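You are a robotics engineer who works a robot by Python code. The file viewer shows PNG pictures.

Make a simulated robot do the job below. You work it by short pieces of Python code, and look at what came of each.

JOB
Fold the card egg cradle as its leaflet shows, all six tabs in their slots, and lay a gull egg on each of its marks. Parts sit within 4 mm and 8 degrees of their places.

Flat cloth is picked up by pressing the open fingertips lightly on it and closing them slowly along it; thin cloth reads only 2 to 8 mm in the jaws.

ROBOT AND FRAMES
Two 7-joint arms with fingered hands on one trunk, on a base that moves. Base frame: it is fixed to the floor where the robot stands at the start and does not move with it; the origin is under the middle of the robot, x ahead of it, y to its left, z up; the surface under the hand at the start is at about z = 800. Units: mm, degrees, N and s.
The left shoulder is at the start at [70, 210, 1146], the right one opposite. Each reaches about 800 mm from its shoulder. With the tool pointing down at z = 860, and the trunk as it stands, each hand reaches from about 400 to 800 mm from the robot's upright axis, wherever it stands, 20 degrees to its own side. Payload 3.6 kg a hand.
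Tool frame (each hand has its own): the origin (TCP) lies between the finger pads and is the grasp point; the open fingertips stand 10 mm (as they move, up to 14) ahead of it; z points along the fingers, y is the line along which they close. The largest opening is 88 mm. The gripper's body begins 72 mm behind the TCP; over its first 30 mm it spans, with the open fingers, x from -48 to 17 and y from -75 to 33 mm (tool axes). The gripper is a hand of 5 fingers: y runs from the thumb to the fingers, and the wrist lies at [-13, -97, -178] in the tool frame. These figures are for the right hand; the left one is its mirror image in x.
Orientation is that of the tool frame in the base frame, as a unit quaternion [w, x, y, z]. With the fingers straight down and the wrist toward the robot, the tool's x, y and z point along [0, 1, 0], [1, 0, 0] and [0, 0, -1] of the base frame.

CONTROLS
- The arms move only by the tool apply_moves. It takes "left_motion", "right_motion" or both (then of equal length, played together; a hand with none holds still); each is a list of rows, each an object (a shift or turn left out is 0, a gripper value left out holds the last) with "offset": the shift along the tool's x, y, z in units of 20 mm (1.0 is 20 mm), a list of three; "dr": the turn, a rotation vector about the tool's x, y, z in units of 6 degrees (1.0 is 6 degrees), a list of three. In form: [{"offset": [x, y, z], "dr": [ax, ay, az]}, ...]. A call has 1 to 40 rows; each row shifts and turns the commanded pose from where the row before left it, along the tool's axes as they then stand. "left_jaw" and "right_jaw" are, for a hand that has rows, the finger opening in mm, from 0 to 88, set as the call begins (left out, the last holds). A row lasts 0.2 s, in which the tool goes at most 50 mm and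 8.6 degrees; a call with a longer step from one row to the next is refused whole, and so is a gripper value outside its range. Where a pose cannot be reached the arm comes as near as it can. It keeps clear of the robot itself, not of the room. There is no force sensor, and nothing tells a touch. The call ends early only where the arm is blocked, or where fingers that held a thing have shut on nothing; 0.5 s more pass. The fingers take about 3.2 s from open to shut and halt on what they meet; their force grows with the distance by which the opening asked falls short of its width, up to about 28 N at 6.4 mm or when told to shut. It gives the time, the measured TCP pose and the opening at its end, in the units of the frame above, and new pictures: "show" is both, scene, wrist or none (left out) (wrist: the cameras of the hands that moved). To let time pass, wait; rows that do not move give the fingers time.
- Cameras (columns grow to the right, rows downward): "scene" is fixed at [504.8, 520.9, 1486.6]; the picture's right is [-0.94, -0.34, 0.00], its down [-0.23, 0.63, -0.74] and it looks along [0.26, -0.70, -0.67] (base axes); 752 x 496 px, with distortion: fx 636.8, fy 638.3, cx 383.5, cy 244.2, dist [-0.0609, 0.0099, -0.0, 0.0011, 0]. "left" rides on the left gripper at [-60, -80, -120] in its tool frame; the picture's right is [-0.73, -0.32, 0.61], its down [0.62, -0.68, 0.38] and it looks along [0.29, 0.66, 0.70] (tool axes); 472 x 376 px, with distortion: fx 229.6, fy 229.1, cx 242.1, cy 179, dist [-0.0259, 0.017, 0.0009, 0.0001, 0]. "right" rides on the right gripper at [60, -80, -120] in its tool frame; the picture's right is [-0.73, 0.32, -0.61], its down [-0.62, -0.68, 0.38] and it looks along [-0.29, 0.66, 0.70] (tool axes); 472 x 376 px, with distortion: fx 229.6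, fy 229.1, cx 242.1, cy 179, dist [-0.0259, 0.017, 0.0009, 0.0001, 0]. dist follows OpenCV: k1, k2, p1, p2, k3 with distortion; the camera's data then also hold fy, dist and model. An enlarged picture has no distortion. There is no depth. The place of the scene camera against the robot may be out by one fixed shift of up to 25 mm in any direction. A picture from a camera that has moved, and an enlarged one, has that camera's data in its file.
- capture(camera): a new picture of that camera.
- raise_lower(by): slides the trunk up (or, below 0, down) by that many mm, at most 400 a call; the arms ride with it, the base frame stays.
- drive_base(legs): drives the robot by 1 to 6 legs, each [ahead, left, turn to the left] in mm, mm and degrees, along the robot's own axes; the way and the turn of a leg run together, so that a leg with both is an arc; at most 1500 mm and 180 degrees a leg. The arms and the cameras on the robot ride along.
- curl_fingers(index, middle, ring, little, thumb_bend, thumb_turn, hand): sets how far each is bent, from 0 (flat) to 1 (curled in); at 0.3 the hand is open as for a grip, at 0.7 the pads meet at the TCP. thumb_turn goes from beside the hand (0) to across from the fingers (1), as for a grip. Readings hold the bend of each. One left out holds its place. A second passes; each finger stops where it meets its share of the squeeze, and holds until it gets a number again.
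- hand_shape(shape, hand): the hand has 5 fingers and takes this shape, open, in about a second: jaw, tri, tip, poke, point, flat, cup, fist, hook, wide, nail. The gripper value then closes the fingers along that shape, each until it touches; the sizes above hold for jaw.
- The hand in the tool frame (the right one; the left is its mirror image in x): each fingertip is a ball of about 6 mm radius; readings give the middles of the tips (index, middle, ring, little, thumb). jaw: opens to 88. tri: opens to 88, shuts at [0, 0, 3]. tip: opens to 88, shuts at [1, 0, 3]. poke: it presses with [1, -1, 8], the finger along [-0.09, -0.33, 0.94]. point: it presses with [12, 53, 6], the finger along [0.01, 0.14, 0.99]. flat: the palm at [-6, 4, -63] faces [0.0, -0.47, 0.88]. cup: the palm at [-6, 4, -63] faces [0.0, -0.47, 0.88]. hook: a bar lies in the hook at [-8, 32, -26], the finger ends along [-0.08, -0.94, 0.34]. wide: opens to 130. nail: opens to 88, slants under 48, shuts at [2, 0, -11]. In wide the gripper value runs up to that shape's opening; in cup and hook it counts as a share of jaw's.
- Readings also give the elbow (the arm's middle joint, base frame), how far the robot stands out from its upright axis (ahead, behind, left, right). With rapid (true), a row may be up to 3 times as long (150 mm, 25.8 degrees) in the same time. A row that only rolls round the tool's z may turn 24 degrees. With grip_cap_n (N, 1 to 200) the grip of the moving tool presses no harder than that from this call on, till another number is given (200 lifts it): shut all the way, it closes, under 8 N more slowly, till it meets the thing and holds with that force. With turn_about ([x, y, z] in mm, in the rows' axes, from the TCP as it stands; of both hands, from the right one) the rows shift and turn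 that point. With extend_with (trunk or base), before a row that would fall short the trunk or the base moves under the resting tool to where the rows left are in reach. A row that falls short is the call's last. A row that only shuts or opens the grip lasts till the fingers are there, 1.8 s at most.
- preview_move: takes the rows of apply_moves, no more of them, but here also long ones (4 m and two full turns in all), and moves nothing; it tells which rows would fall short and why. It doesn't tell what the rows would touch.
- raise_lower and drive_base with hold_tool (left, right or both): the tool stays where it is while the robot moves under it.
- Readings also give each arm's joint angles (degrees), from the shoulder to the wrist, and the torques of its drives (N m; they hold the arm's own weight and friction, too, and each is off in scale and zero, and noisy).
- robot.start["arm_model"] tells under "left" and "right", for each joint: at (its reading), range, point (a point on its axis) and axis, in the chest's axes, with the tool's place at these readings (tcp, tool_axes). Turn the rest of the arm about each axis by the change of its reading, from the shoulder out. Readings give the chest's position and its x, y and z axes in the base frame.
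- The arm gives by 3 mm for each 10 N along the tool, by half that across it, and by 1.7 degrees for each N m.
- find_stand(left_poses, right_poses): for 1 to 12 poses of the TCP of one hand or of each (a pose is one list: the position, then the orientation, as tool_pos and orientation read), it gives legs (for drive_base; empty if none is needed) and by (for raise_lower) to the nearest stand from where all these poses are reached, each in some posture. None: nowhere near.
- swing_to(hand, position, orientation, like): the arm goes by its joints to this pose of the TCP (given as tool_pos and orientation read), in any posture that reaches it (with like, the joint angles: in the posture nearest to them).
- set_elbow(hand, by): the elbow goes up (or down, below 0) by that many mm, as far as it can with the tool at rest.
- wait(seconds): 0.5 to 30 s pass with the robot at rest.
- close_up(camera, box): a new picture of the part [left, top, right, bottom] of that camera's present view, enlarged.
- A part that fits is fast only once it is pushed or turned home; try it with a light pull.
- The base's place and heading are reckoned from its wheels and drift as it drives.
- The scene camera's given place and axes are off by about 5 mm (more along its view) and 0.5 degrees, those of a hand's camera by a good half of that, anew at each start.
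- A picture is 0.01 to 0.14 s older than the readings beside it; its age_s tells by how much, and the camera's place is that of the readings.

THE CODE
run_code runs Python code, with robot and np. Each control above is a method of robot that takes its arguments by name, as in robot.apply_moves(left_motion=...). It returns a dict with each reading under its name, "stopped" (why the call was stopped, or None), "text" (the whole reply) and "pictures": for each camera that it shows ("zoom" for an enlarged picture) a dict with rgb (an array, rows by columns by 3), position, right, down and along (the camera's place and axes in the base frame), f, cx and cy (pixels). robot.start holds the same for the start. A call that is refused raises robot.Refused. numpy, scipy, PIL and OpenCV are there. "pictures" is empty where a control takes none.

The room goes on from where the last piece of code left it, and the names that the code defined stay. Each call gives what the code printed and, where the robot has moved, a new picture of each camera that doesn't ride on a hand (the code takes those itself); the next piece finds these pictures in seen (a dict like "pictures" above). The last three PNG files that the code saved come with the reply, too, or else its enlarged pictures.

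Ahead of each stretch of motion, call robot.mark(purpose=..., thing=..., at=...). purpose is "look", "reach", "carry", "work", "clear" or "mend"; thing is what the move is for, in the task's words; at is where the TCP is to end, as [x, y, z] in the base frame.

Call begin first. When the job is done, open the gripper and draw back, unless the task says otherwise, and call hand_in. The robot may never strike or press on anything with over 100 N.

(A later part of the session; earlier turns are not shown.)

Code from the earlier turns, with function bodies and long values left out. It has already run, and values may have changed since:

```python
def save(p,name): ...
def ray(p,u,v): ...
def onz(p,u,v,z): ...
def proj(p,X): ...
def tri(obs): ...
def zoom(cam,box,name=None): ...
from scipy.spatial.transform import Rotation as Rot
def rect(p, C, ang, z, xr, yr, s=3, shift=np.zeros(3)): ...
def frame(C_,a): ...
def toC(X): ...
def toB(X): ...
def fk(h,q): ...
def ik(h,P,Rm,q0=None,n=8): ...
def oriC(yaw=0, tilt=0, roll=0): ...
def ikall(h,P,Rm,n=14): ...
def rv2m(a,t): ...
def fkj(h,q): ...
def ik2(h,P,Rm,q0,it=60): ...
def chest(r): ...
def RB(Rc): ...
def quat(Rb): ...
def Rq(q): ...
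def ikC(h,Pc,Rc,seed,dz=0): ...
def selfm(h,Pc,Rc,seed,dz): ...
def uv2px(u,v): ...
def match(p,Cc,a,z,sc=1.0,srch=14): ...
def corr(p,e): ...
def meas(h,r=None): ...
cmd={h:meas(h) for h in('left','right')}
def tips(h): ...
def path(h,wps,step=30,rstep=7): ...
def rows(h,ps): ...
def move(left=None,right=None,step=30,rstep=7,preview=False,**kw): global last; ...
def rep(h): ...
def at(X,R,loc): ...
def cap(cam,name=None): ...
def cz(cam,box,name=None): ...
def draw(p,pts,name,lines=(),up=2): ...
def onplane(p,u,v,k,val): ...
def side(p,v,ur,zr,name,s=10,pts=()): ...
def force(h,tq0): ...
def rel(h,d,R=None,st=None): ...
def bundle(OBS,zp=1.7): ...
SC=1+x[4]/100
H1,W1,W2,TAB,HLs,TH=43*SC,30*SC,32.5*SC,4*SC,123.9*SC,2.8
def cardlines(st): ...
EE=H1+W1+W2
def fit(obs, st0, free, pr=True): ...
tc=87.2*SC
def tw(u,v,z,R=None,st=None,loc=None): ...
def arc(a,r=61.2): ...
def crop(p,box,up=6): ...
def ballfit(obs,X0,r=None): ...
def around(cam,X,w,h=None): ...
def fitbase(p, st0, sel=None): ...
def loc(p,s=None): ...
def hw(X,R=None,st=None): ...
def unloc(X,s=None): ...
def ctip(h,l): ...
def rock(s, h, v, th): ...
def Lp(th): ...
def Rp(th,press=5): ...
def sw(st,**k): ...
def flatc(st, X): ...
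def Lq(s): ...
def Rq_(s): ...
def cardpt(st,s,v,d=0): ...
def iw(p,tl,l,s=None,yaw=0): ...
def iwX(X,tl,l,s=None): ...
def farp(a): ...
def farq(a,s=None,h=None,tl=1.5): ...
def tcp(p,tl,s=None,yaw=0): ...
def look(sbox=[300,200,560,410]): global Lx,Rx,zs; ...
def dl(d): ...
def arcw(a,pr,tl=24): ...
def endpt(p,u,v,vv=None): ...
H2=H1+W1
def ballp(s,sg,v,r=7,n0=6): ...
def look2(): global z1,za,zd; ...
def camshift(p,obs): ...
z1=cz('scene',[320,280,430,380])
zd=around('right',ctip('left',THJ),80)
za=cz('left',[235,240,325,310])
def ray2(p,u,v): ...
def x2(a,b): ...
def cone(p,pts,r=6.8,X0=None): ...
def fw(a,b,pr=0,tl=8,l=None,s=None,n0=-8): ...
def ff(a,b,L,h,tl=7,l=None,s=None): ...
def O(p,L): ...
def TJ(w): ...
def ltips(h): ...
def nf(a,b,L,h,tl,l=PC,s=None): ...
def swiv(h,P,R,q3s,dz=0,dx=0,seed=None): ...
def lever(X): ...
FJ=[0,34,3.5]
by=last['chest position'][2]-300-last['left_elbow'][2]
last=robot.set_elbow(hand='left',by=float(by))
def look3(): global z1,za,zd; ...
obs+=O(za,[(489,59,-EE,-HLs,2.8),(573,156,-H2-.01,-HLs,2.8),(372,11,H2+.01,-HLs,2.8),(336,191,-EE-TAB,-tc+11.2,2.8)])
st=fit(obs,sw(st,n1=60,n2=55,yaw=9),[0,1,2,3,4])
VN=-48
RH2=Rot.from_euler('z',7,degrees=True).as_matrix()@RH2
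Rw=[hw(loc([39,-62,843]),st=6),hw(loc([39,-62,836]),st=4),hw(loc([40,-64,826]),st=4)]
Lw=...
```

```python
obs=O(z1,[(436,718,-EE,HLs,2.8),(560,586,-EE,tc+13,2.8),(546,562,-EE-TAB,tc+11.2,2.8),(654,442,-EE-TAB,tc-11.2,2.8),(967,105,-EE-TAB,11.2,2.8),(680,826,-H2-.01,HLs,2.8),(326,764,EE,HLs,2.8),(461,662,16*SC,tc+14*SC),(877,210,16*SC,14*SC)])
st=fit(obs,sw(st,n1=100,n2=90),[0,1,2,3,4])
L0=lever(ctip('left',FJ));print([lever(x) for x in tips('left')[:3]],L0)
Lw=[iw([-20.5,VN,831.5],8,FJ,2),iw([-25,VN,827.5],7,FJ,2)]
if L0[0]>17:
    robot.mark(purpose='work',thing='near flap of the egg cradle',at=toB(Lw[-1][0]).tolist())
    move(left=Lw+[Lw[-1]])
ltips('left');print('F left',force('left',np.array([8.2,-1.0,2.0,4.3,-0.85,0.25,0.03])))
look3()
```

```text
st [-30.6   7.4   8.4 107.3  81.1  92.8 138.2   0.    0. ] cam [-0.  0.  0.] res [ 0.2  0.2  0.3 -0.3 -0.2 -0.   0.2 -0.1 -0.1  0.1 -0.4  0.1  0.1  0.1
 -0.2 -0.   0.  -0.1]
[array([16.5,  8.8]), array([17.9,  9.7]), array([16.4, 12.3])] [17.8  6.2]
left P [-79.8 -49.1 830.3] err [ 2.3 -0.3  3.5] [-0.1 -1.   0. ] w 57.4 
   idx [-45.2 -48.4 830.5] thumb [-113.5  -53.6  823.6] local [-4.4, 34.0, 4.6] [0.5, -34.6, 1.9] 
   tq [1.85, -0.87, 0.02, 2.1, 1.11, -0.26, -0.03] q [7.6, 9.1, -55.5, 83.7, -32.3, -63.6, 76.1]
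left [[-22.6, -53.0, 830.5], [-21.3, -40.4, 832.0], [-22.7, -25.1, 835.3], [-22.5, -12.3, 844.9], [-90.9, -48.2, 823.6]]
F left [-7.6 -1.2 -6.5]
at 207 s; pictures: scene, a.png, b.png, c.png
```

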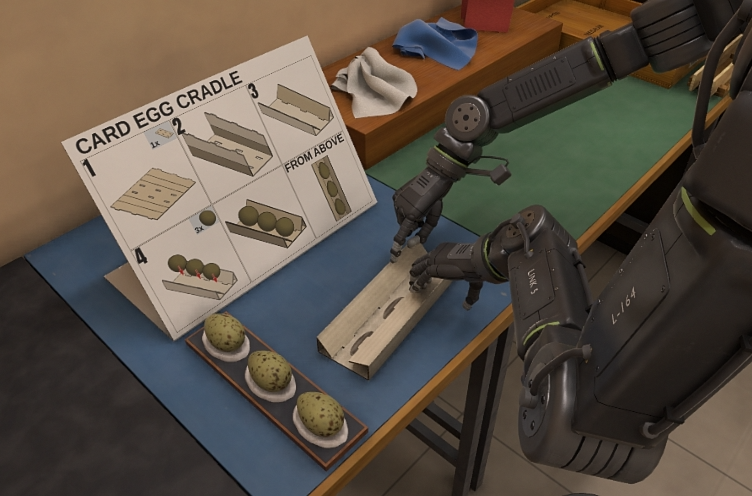

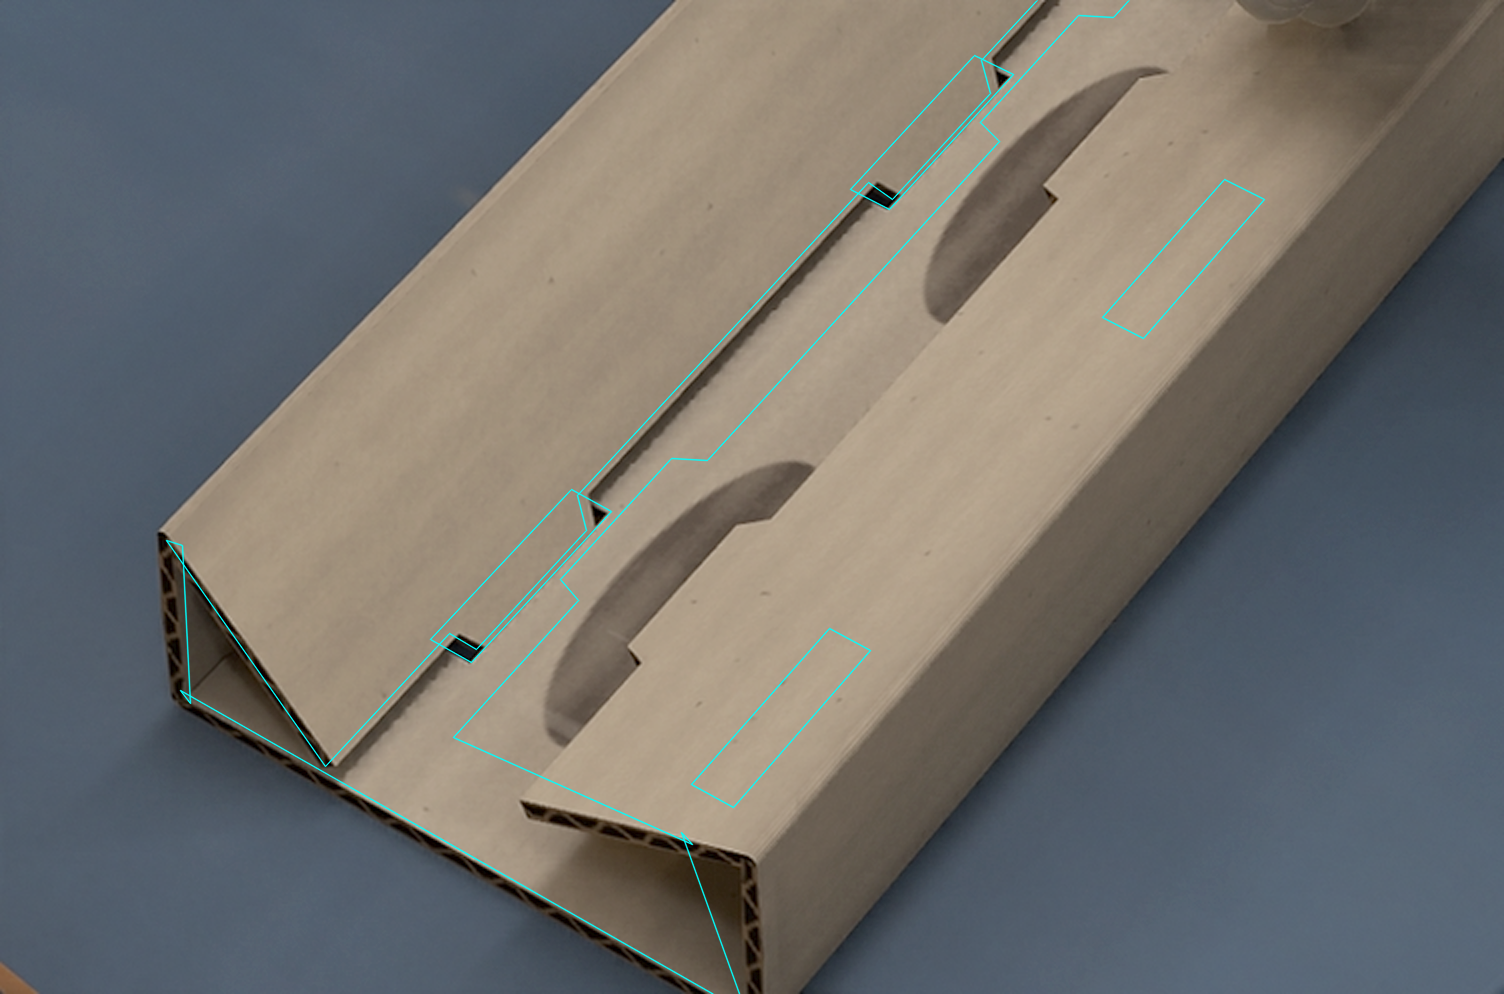

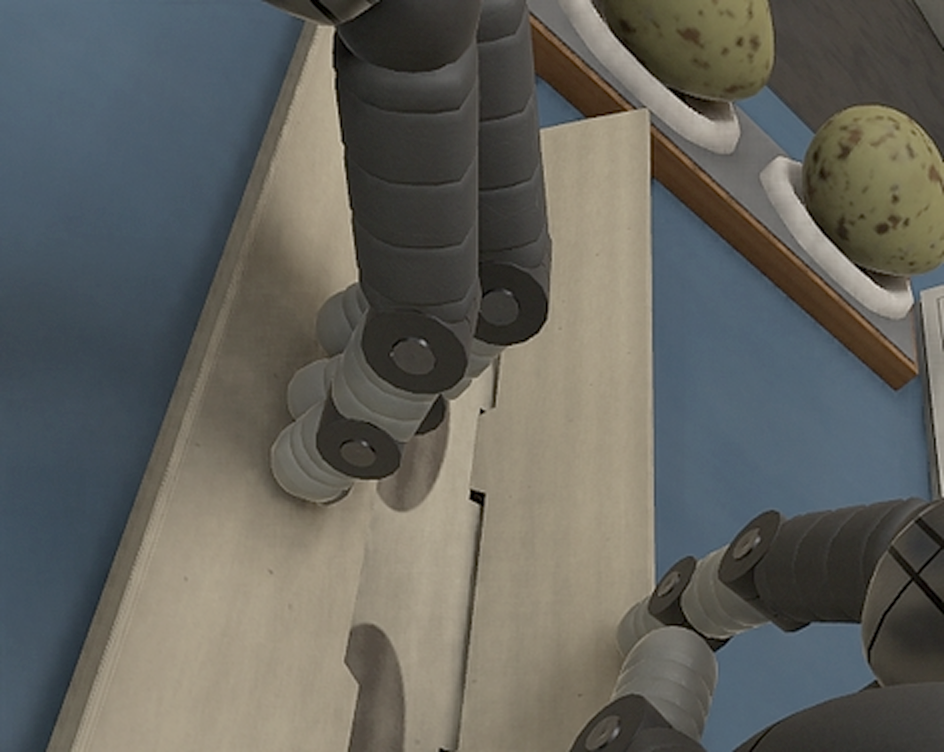

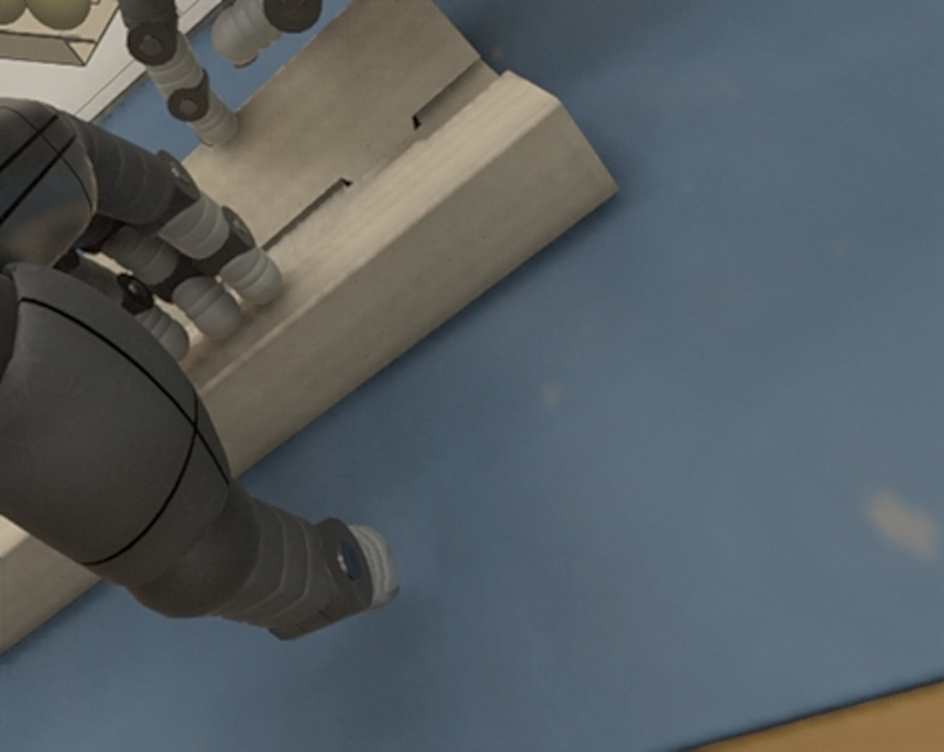

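```python
obs=O(z1,[(519,798,-EE,HLs,2.8),(643,661,-EE,tc+13,2.8),(628,646,-EE-TAB,tc+11.2,2.8),(737,526,-EE-TAB,tc-11.2,2.8),(1043,185,-EE-TAB,11.2,2.8),(747,851,-H2-.01,HLs,2.8),(338,764,EE,HLs,2.8),(472,662,16*SC,tc+14*SC),(889,210,16*SC,14*SC)])
st=fit(obs,sw(st,n1=92,n2=110),[0,1,2,3,4])
L0=lever(ctip('left',FJ));print([lever(x) for x in tips('left')[:3]],L0)
Lw=[iw([-27.5,VN,822.5],5,FJ,1.9),iw([-30,VN,817.5],3,FJ,1.9)]
robot.mark(purpose='work',thing='near flap of the egg cradle',at=toB(Lw[-1][0]).tolist())
move(left=Lw+[Lw[-1]])
ltips('left');print('F left',force('left',np.array([8.2,-1.0,2.0,4.3,-0.85,0.25,0.03])))
look3()
```

```text
st [-30.5   7.5   8.5  92.2 110.9  92.8 138.2   0.    0. ] cam [ 0.  0. -0.] res [ 0.2  0.1  0.2  0.   0.  -0.   0.1 -0.3  0.1 -0.  -0.5 -0.   0.1  0.3
 -0.1  0.1 -0.1 -0.1]
[array([17.2,  7. ]), array([17.8,  9. ]), array([15.2, 11.4])] [16.2  3.4]
left P [-84.9 -49.  824. ] err [2.  0.5 4.8] [ 0.3 -0.7 -0.1] w 56.3 
   idx [-50.4 -48.3 821.6] thumb [-119.   -53.5  819.8] local [-4.4, 34.0, 4.6] [0.5, -34.6, 1.9] 
   tq [3.0, -0.93, 0.13, 1.75, 1.09, -0.27, -0.02] q [8.1, 8.5, -54.5, 82.9, -27.4, -64.2, 73.0]
left [[-27.9, -52.2, 821.6], [-28.9, -39.3, 822.5], [-27.6, -24.4, 826.6], [-26.6, -11.7, 836.2], [-96.5, -47.2, 819.8]]
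F left [-6.3 -1.6 -7.7]
at 210 s; pictures: scene, a.png, b.png, c.png
```

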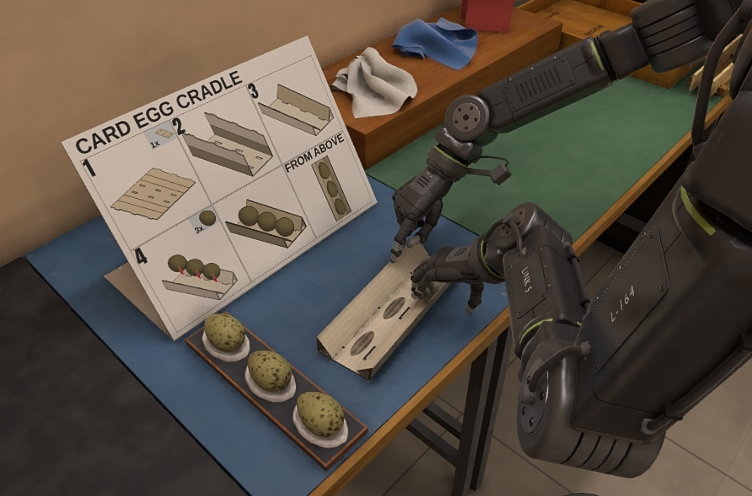

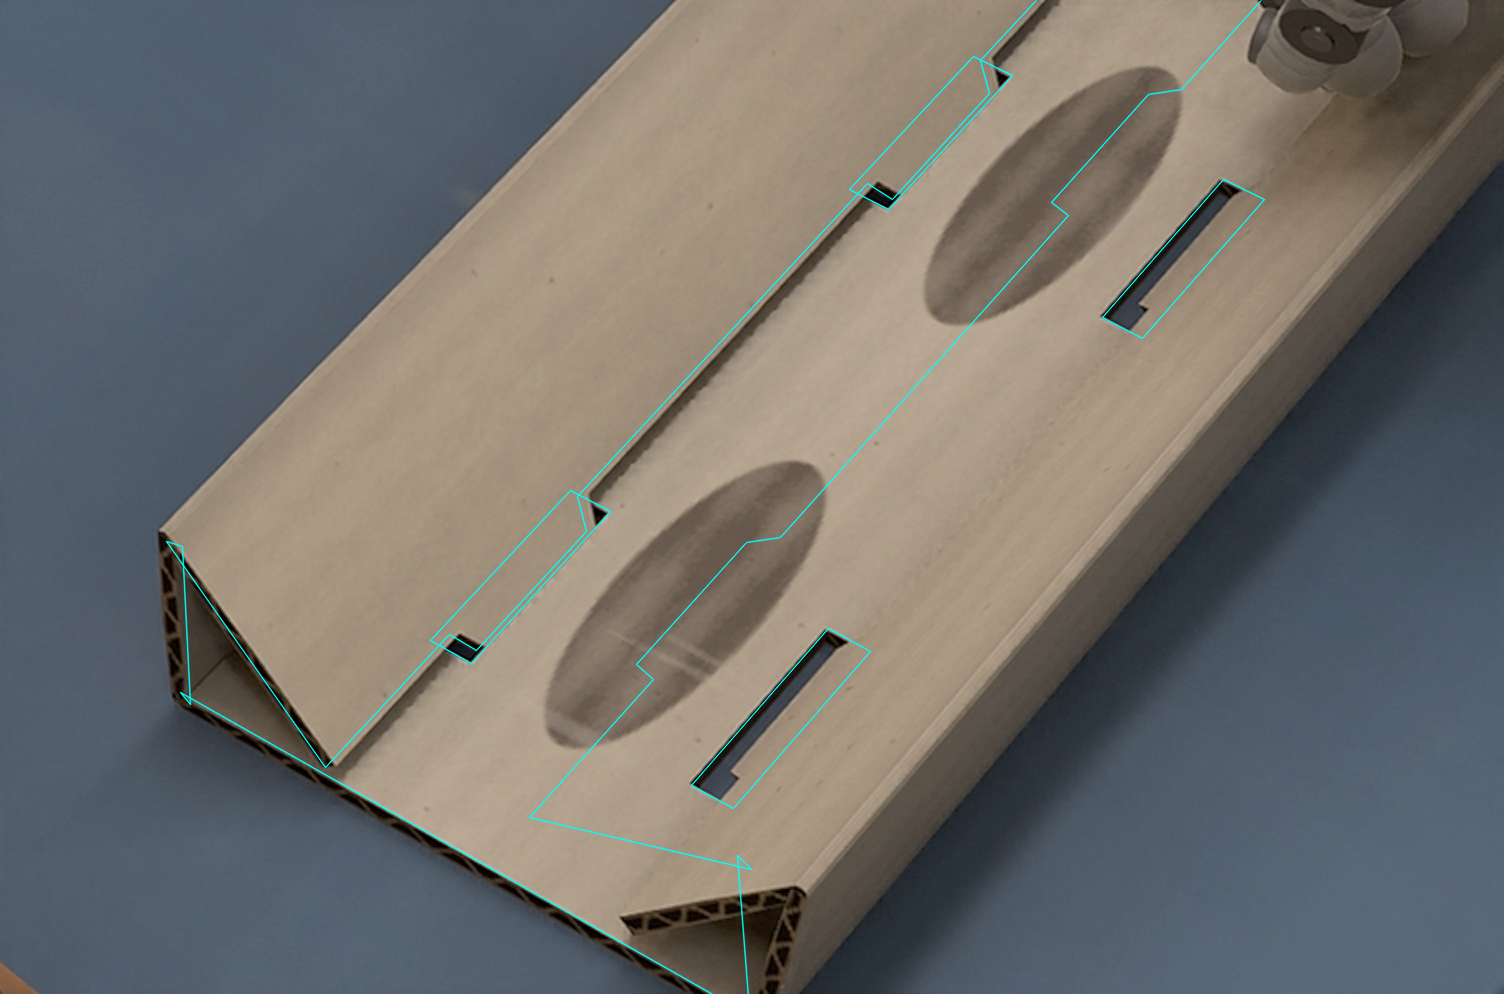

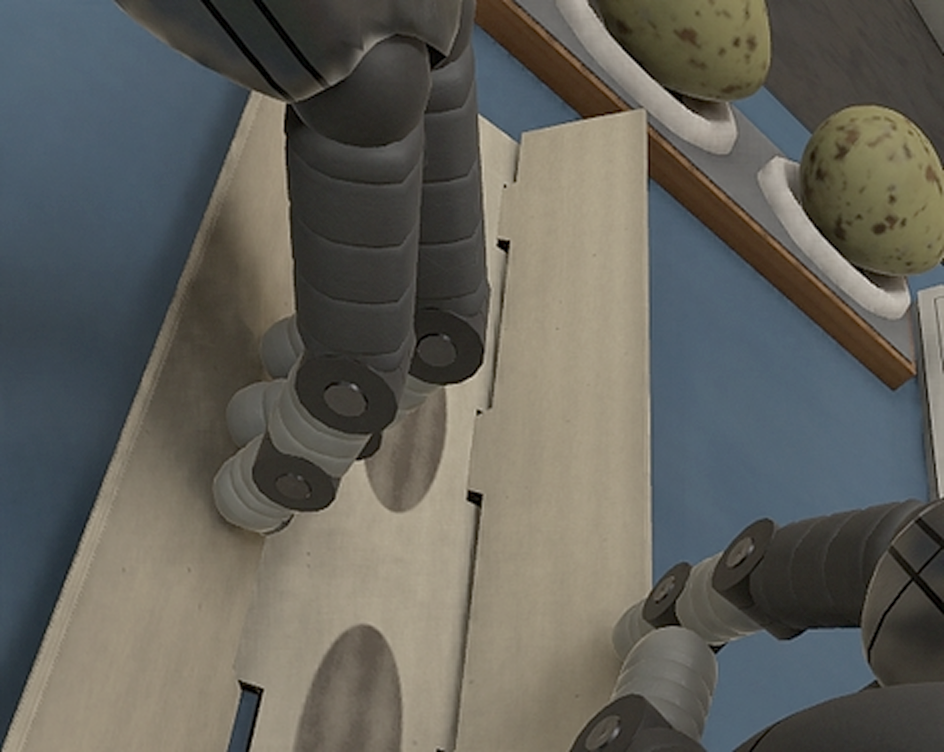

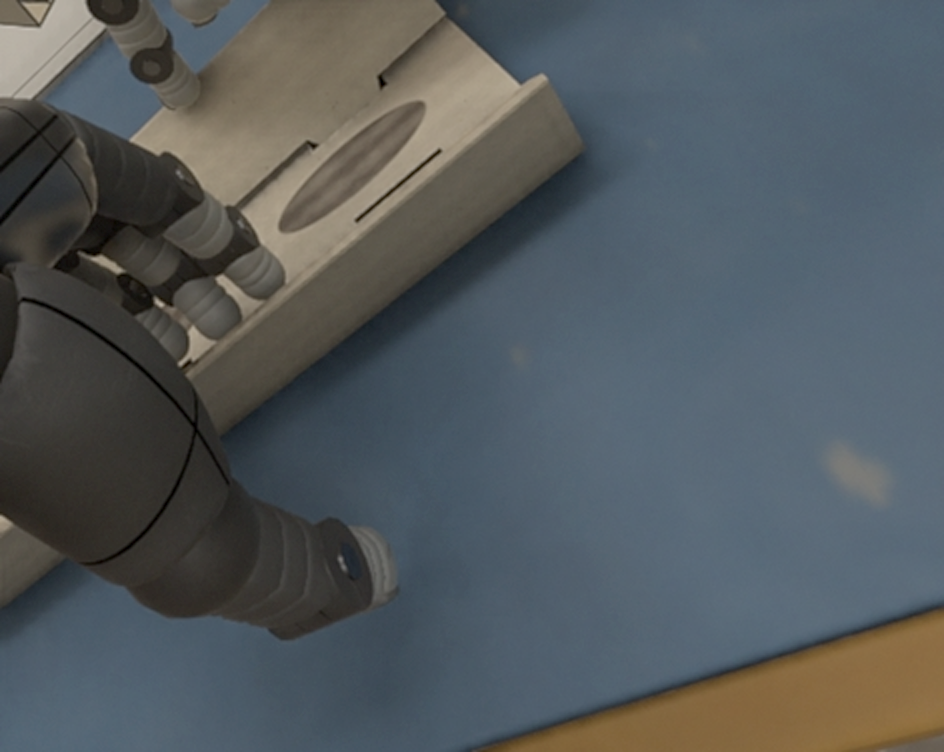

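```python
obs=O(z1,[(618,915,-EE,HLs,2.8),(731,773,-EE-TAB,tc+11.2,2.8),(1138,305,-EE-TAB,11.2,2.8),(793,884,-H2-.01,HLs,2.8),(338,764,EE,HLs,2.8),(472,662,16*SC,tc+14*SC),(889,210,16*SC,14*SC),(689,783,-16*SC,tc+14*SC),(1100,316,-16*SC,14*SC),(1221,179,-16*SC,-14*SC)])
st=fit(obs,sw(st,n1=78,n2=143),[0,1,2,3,4])
L0=lever(ctip('left',FJ));print([lever(x) for x in tips('left')[:3]],L0)
print([unloc(cardpt(st,*a))[[0,2]] for a in [(-EE-TAB,0,0),(-EE-TAB,0,2.8)]])
robot.mark(purpose='work',thing='near flap tabs into their slots',at=toB(cmd['left'][0]).tolist())
last=robot.curl_fingers(thumb_bend=0.8,hand='left');rep('left');print(last['left_bend'])
ltips('left');look3()
```

```text
st [-30.4   7.5   8.5  78.5 146.2  92.8 138.2   0.    0. ] cam [ 0. -0. -0.] res [ 0.3  0.1  0.  -0.3  0.3 -0.2 -0.3 -0.1 -0.1  0.2 -0.3  0.1 -0.2 -0.1
  0.1  0.2  0.1  0.2  0.2 -0. ]
[array([20.6,  8.4]), array([19.3,  8.3]), array([17.3, 12.2])] [22.  4.]
[array([-22.2, 802.1]), array([-20.2, 804.1])]
left P [-85.1 -49.1 823.6] err [1.8 0.4 4.4] [ 0.1 -0.6 -0.1] w 12.0 
   idx [-50.6 -48.4 821.1] thumb [-75.9 -52.8 827.8] local [-4.4, 34.0, 4.6] [-5.0, 8.8, -3.7] 
   tq [3.54, -1.03, 0.34, 2.18, 0.68, -0.22, 0.01] q [8.1, 8.5, -54.5, 82.8, -27.4, -64.2, 73.0]
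[0.44, 0.45, 0.45, 0.44, 0.81, 1.0]
left [[-28.2, -52.4, 821.1], [-29.8, -38.6, 822.4], [-27.9, -24.5, 826.1], [-26.9, -11.8, 835.6], [-53.9, -52.9, 827.8]]
at 211 s; pictures: scene, a.png, b.png, c.png
```

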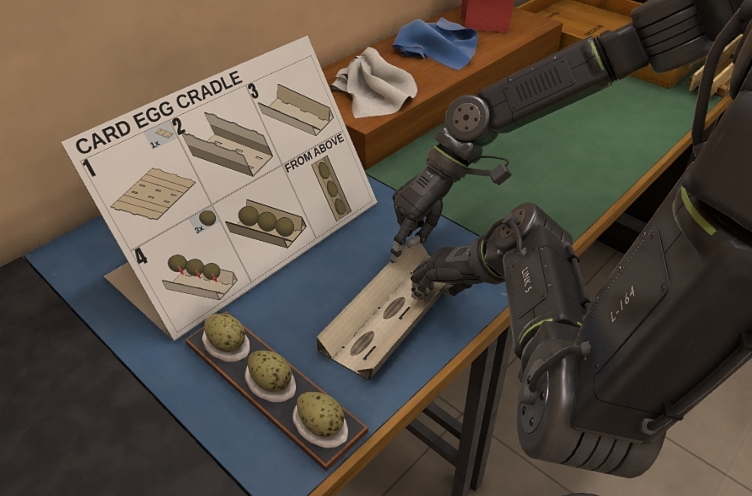

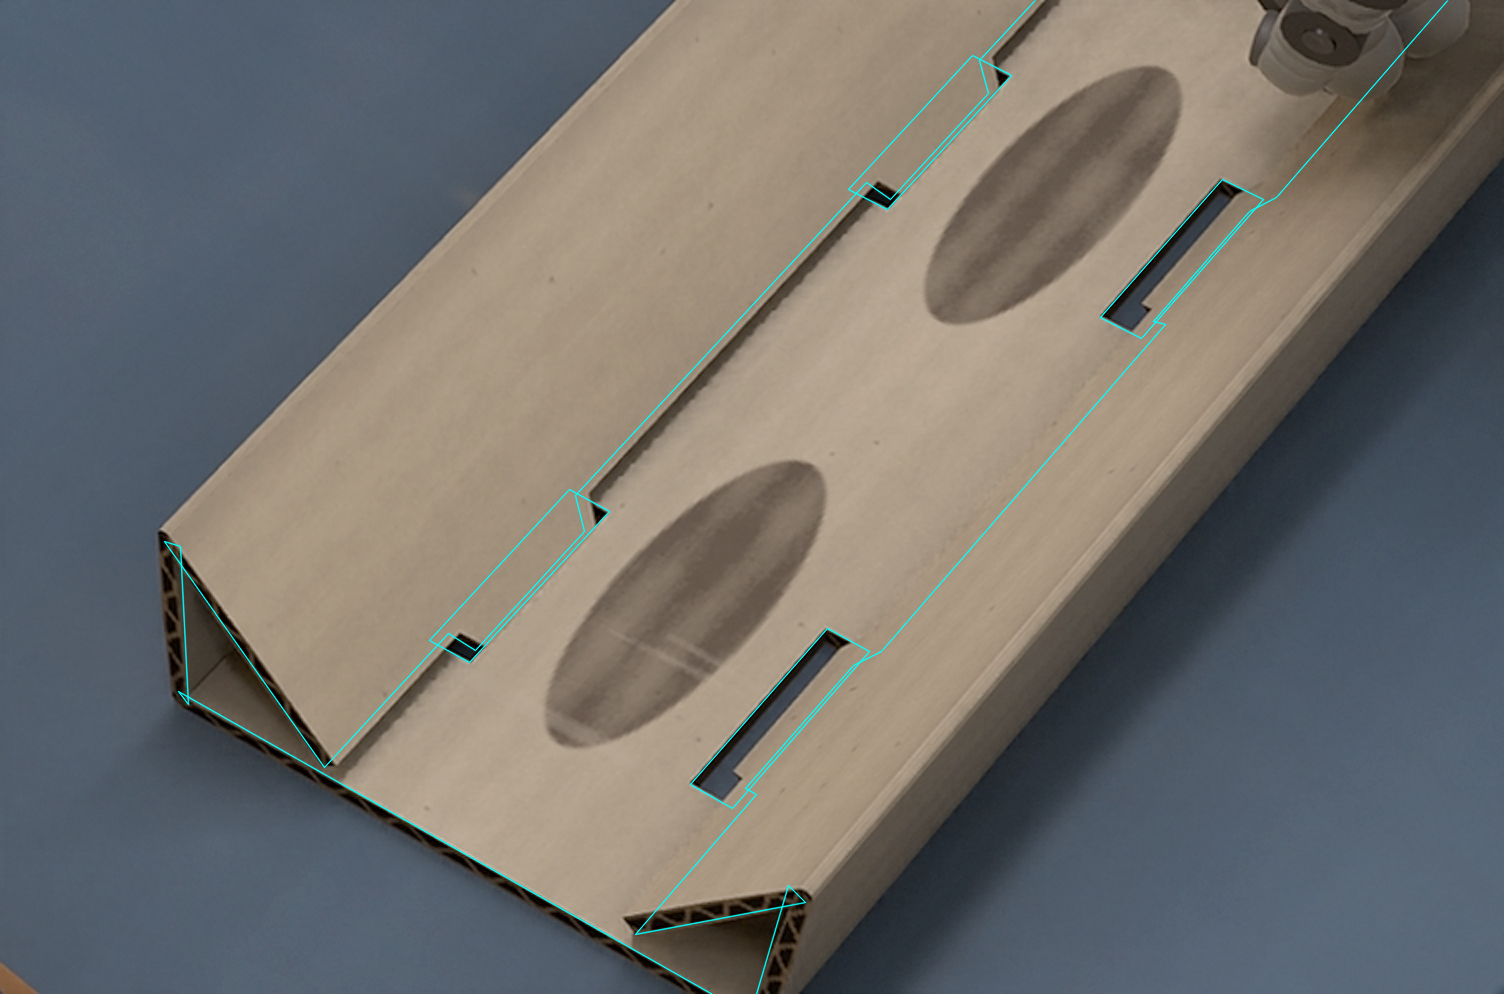

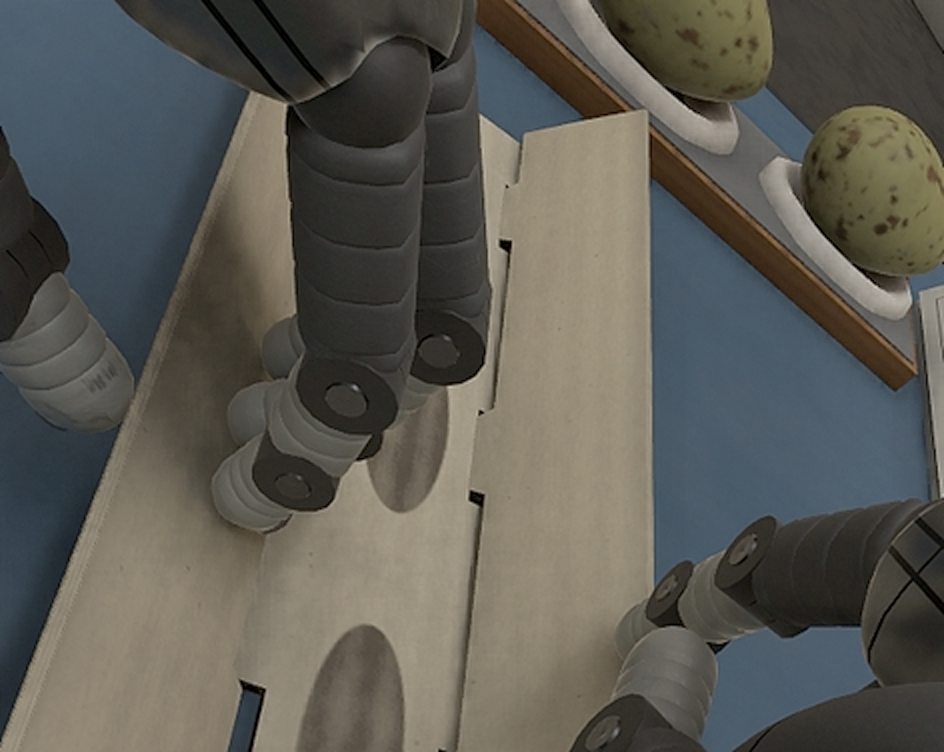

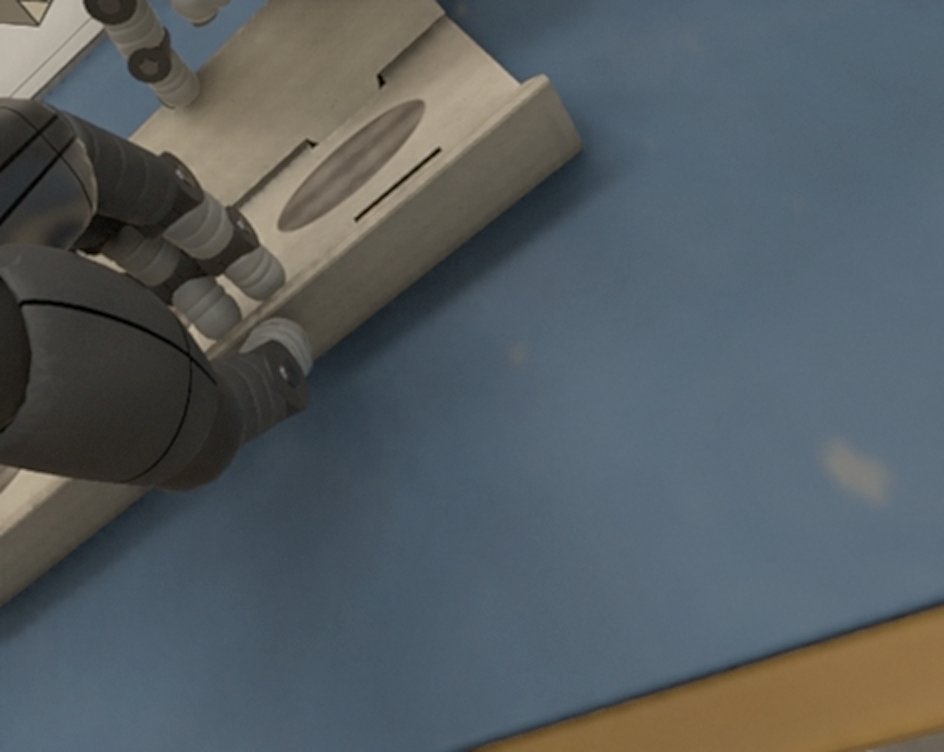

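```python
w0=rel('left',dl([4,0,-0.7]),st=1.5);w1=rel('left',dl([10,0,-2]),st=1.6)
robot.mark(purpose='work',thing='near flap tabs into their slots',at=toB(w1[0]).tolist())
move(left=[w0,w1,w1])
ltips('left');print('F left',force('left',np.array([8.2,-1.0,2.0,4.3,-0.85,0.25,0.03])))
look3()
```

```text
left P [-77.7 -47.1 817.5] err [-0.7  0.9  0.3] [ 0.1 -0.3 -0.1] w 12.9 
   idx [-43.2 -46.5 814.9] thumb [-70.8 -47.  818.9] local [-4.4, 34.0, 4.6] [-0.9, 6.9, -1.0] 
   tq [7.99, -1.04, 1.04, 3.35, -0.29, 0.1, 0.07] q [9.7, 8.6, -55.0, 80.7, -26.1, -63.1, 73.6]
left [[-20.6, -51.5, 814.9], [-22.5, -37.8, 816.2], [-20.2, -23.6, 819.8], [-19.2, -10.9, 829.4], [-48.0, -48.0, 818.9]]
F left [-1.4 -0.6 -2.7]
at 213 s; pictures: scene, a.png, b.png, c.png
```

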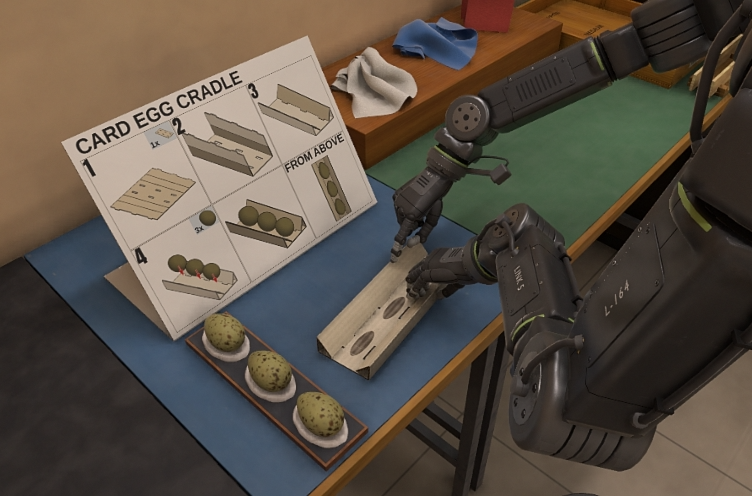

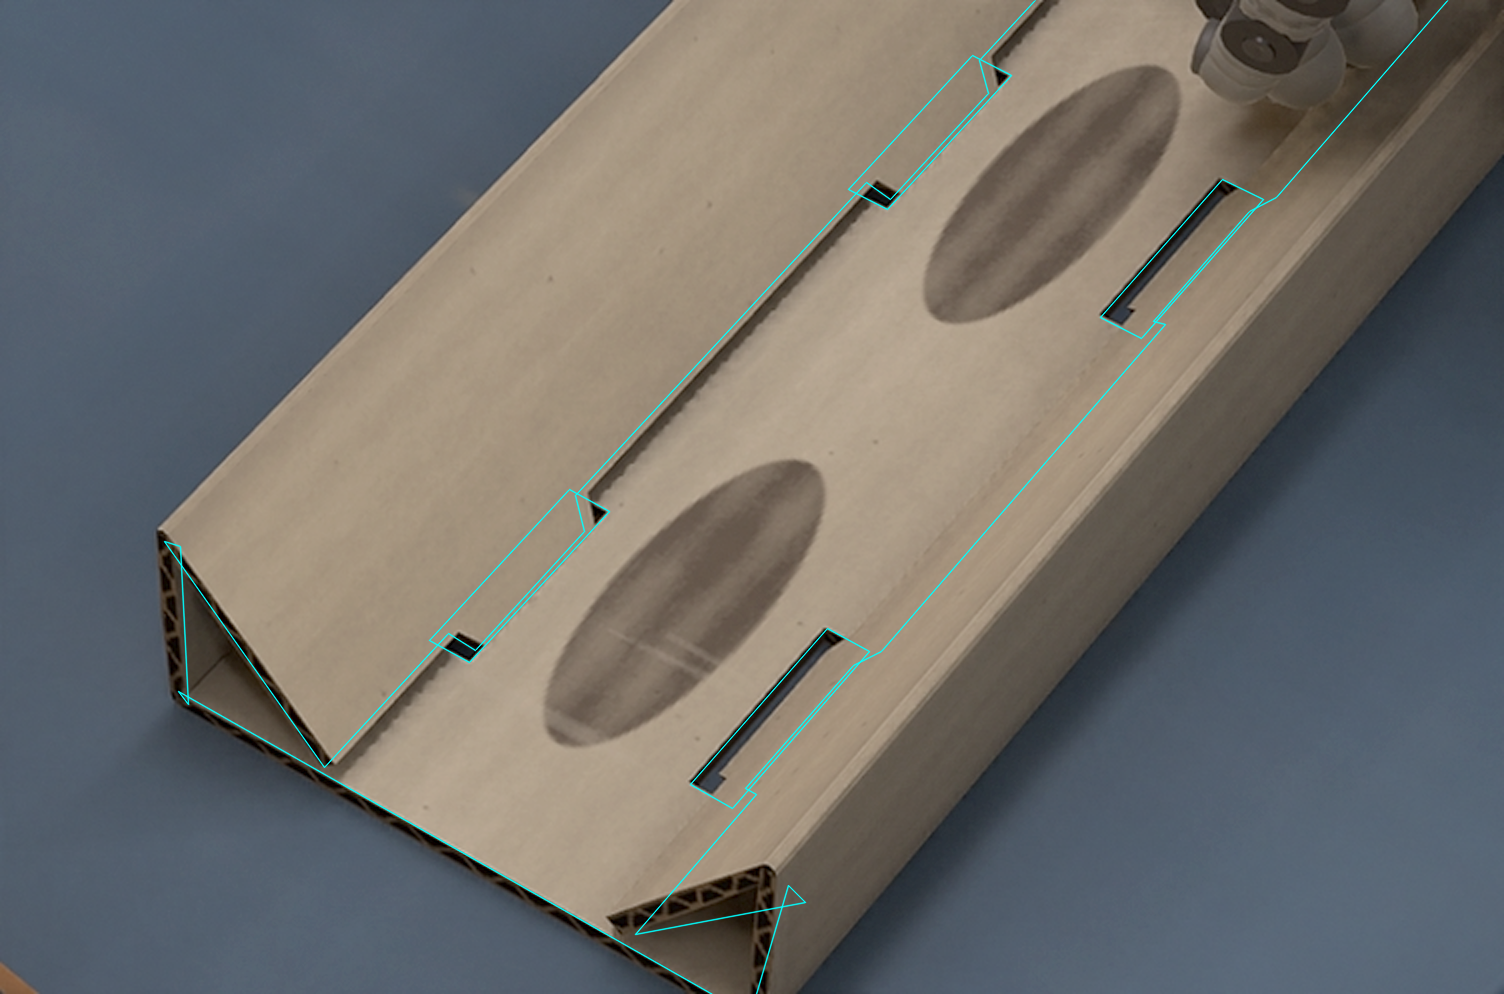

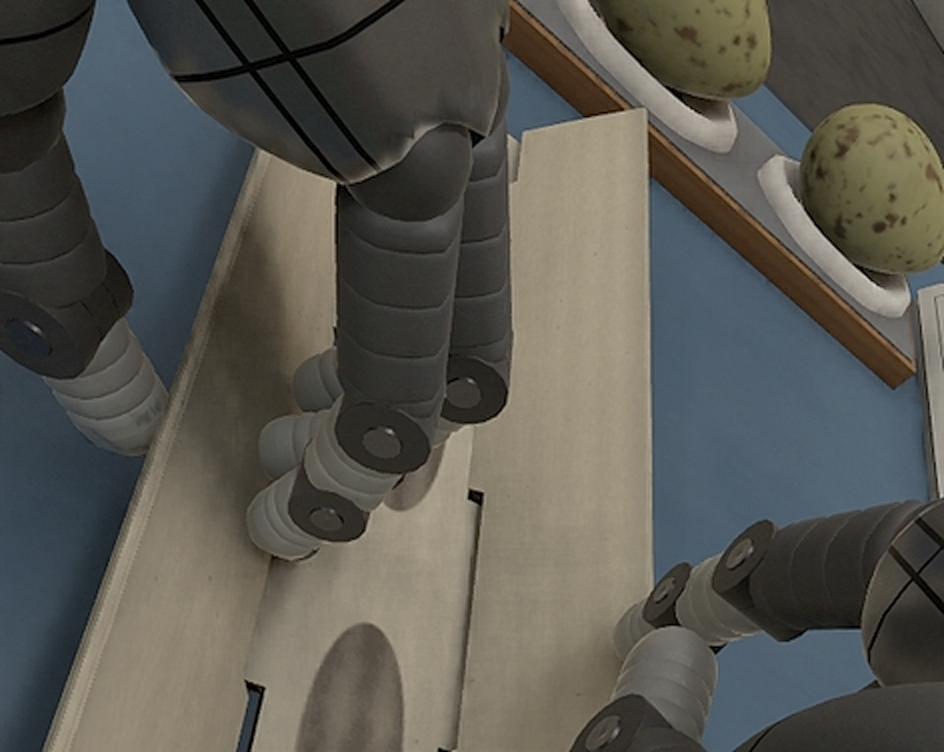

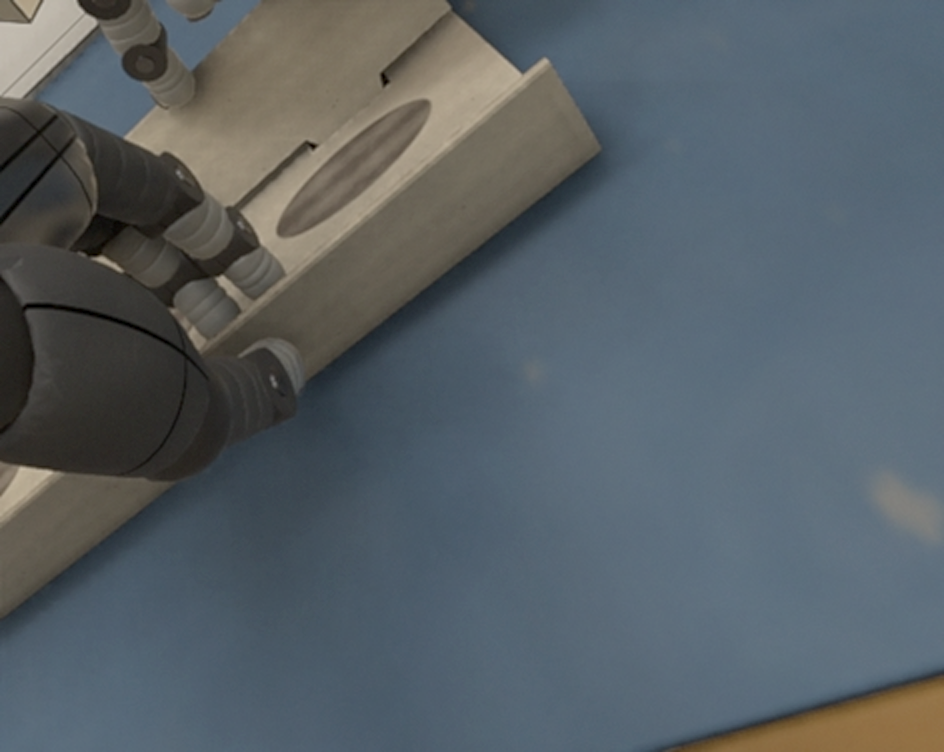

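```python
w1=rel('left',dl([5.5,0,0]),st=1.4)
robot.mark(purpose='work',thing='near flap tabs into their slots',at=toB(w1[0]).tolist())
move(left=[w1,w1])
ltips('left');print('F left',force('left',np.array([8.2,-1.0,2.0,4.3,-0.85,0.25,0.03])))
st=sw(st,n1=92.8,n2=138.2)
look3()
```

```text
left P [-74.7 -47.6 817. ] err [-3.1 -0.4 -0.2] [ 0.1  0.  -0.1] w 13.4 
   idx [-40.2 -46.9 814.2] thumb [-68.8 -50.  820.3] local [-4.4, 34.0, 4.6] [-3.3, 5.6, -3.0] 
   tq [11.3, -1.15, 2.27, 4.72, -1.14, 0.28, 0.05] q [10.2, 8.3, -54.8, 80.0, -25.6, -63.0, 73.2]
left [[-17.7, -52.4, 814.2], [-19.6, -38.7, 815.5], [-17.3, -24.5, 819.2], [-16.2, -11.9, 828.8], [-46.4, -51.3, 820.3]]
F left [1.3 0.4 1.7]
at 215 s; pictures: scene, a.png, b.png, c.png
```

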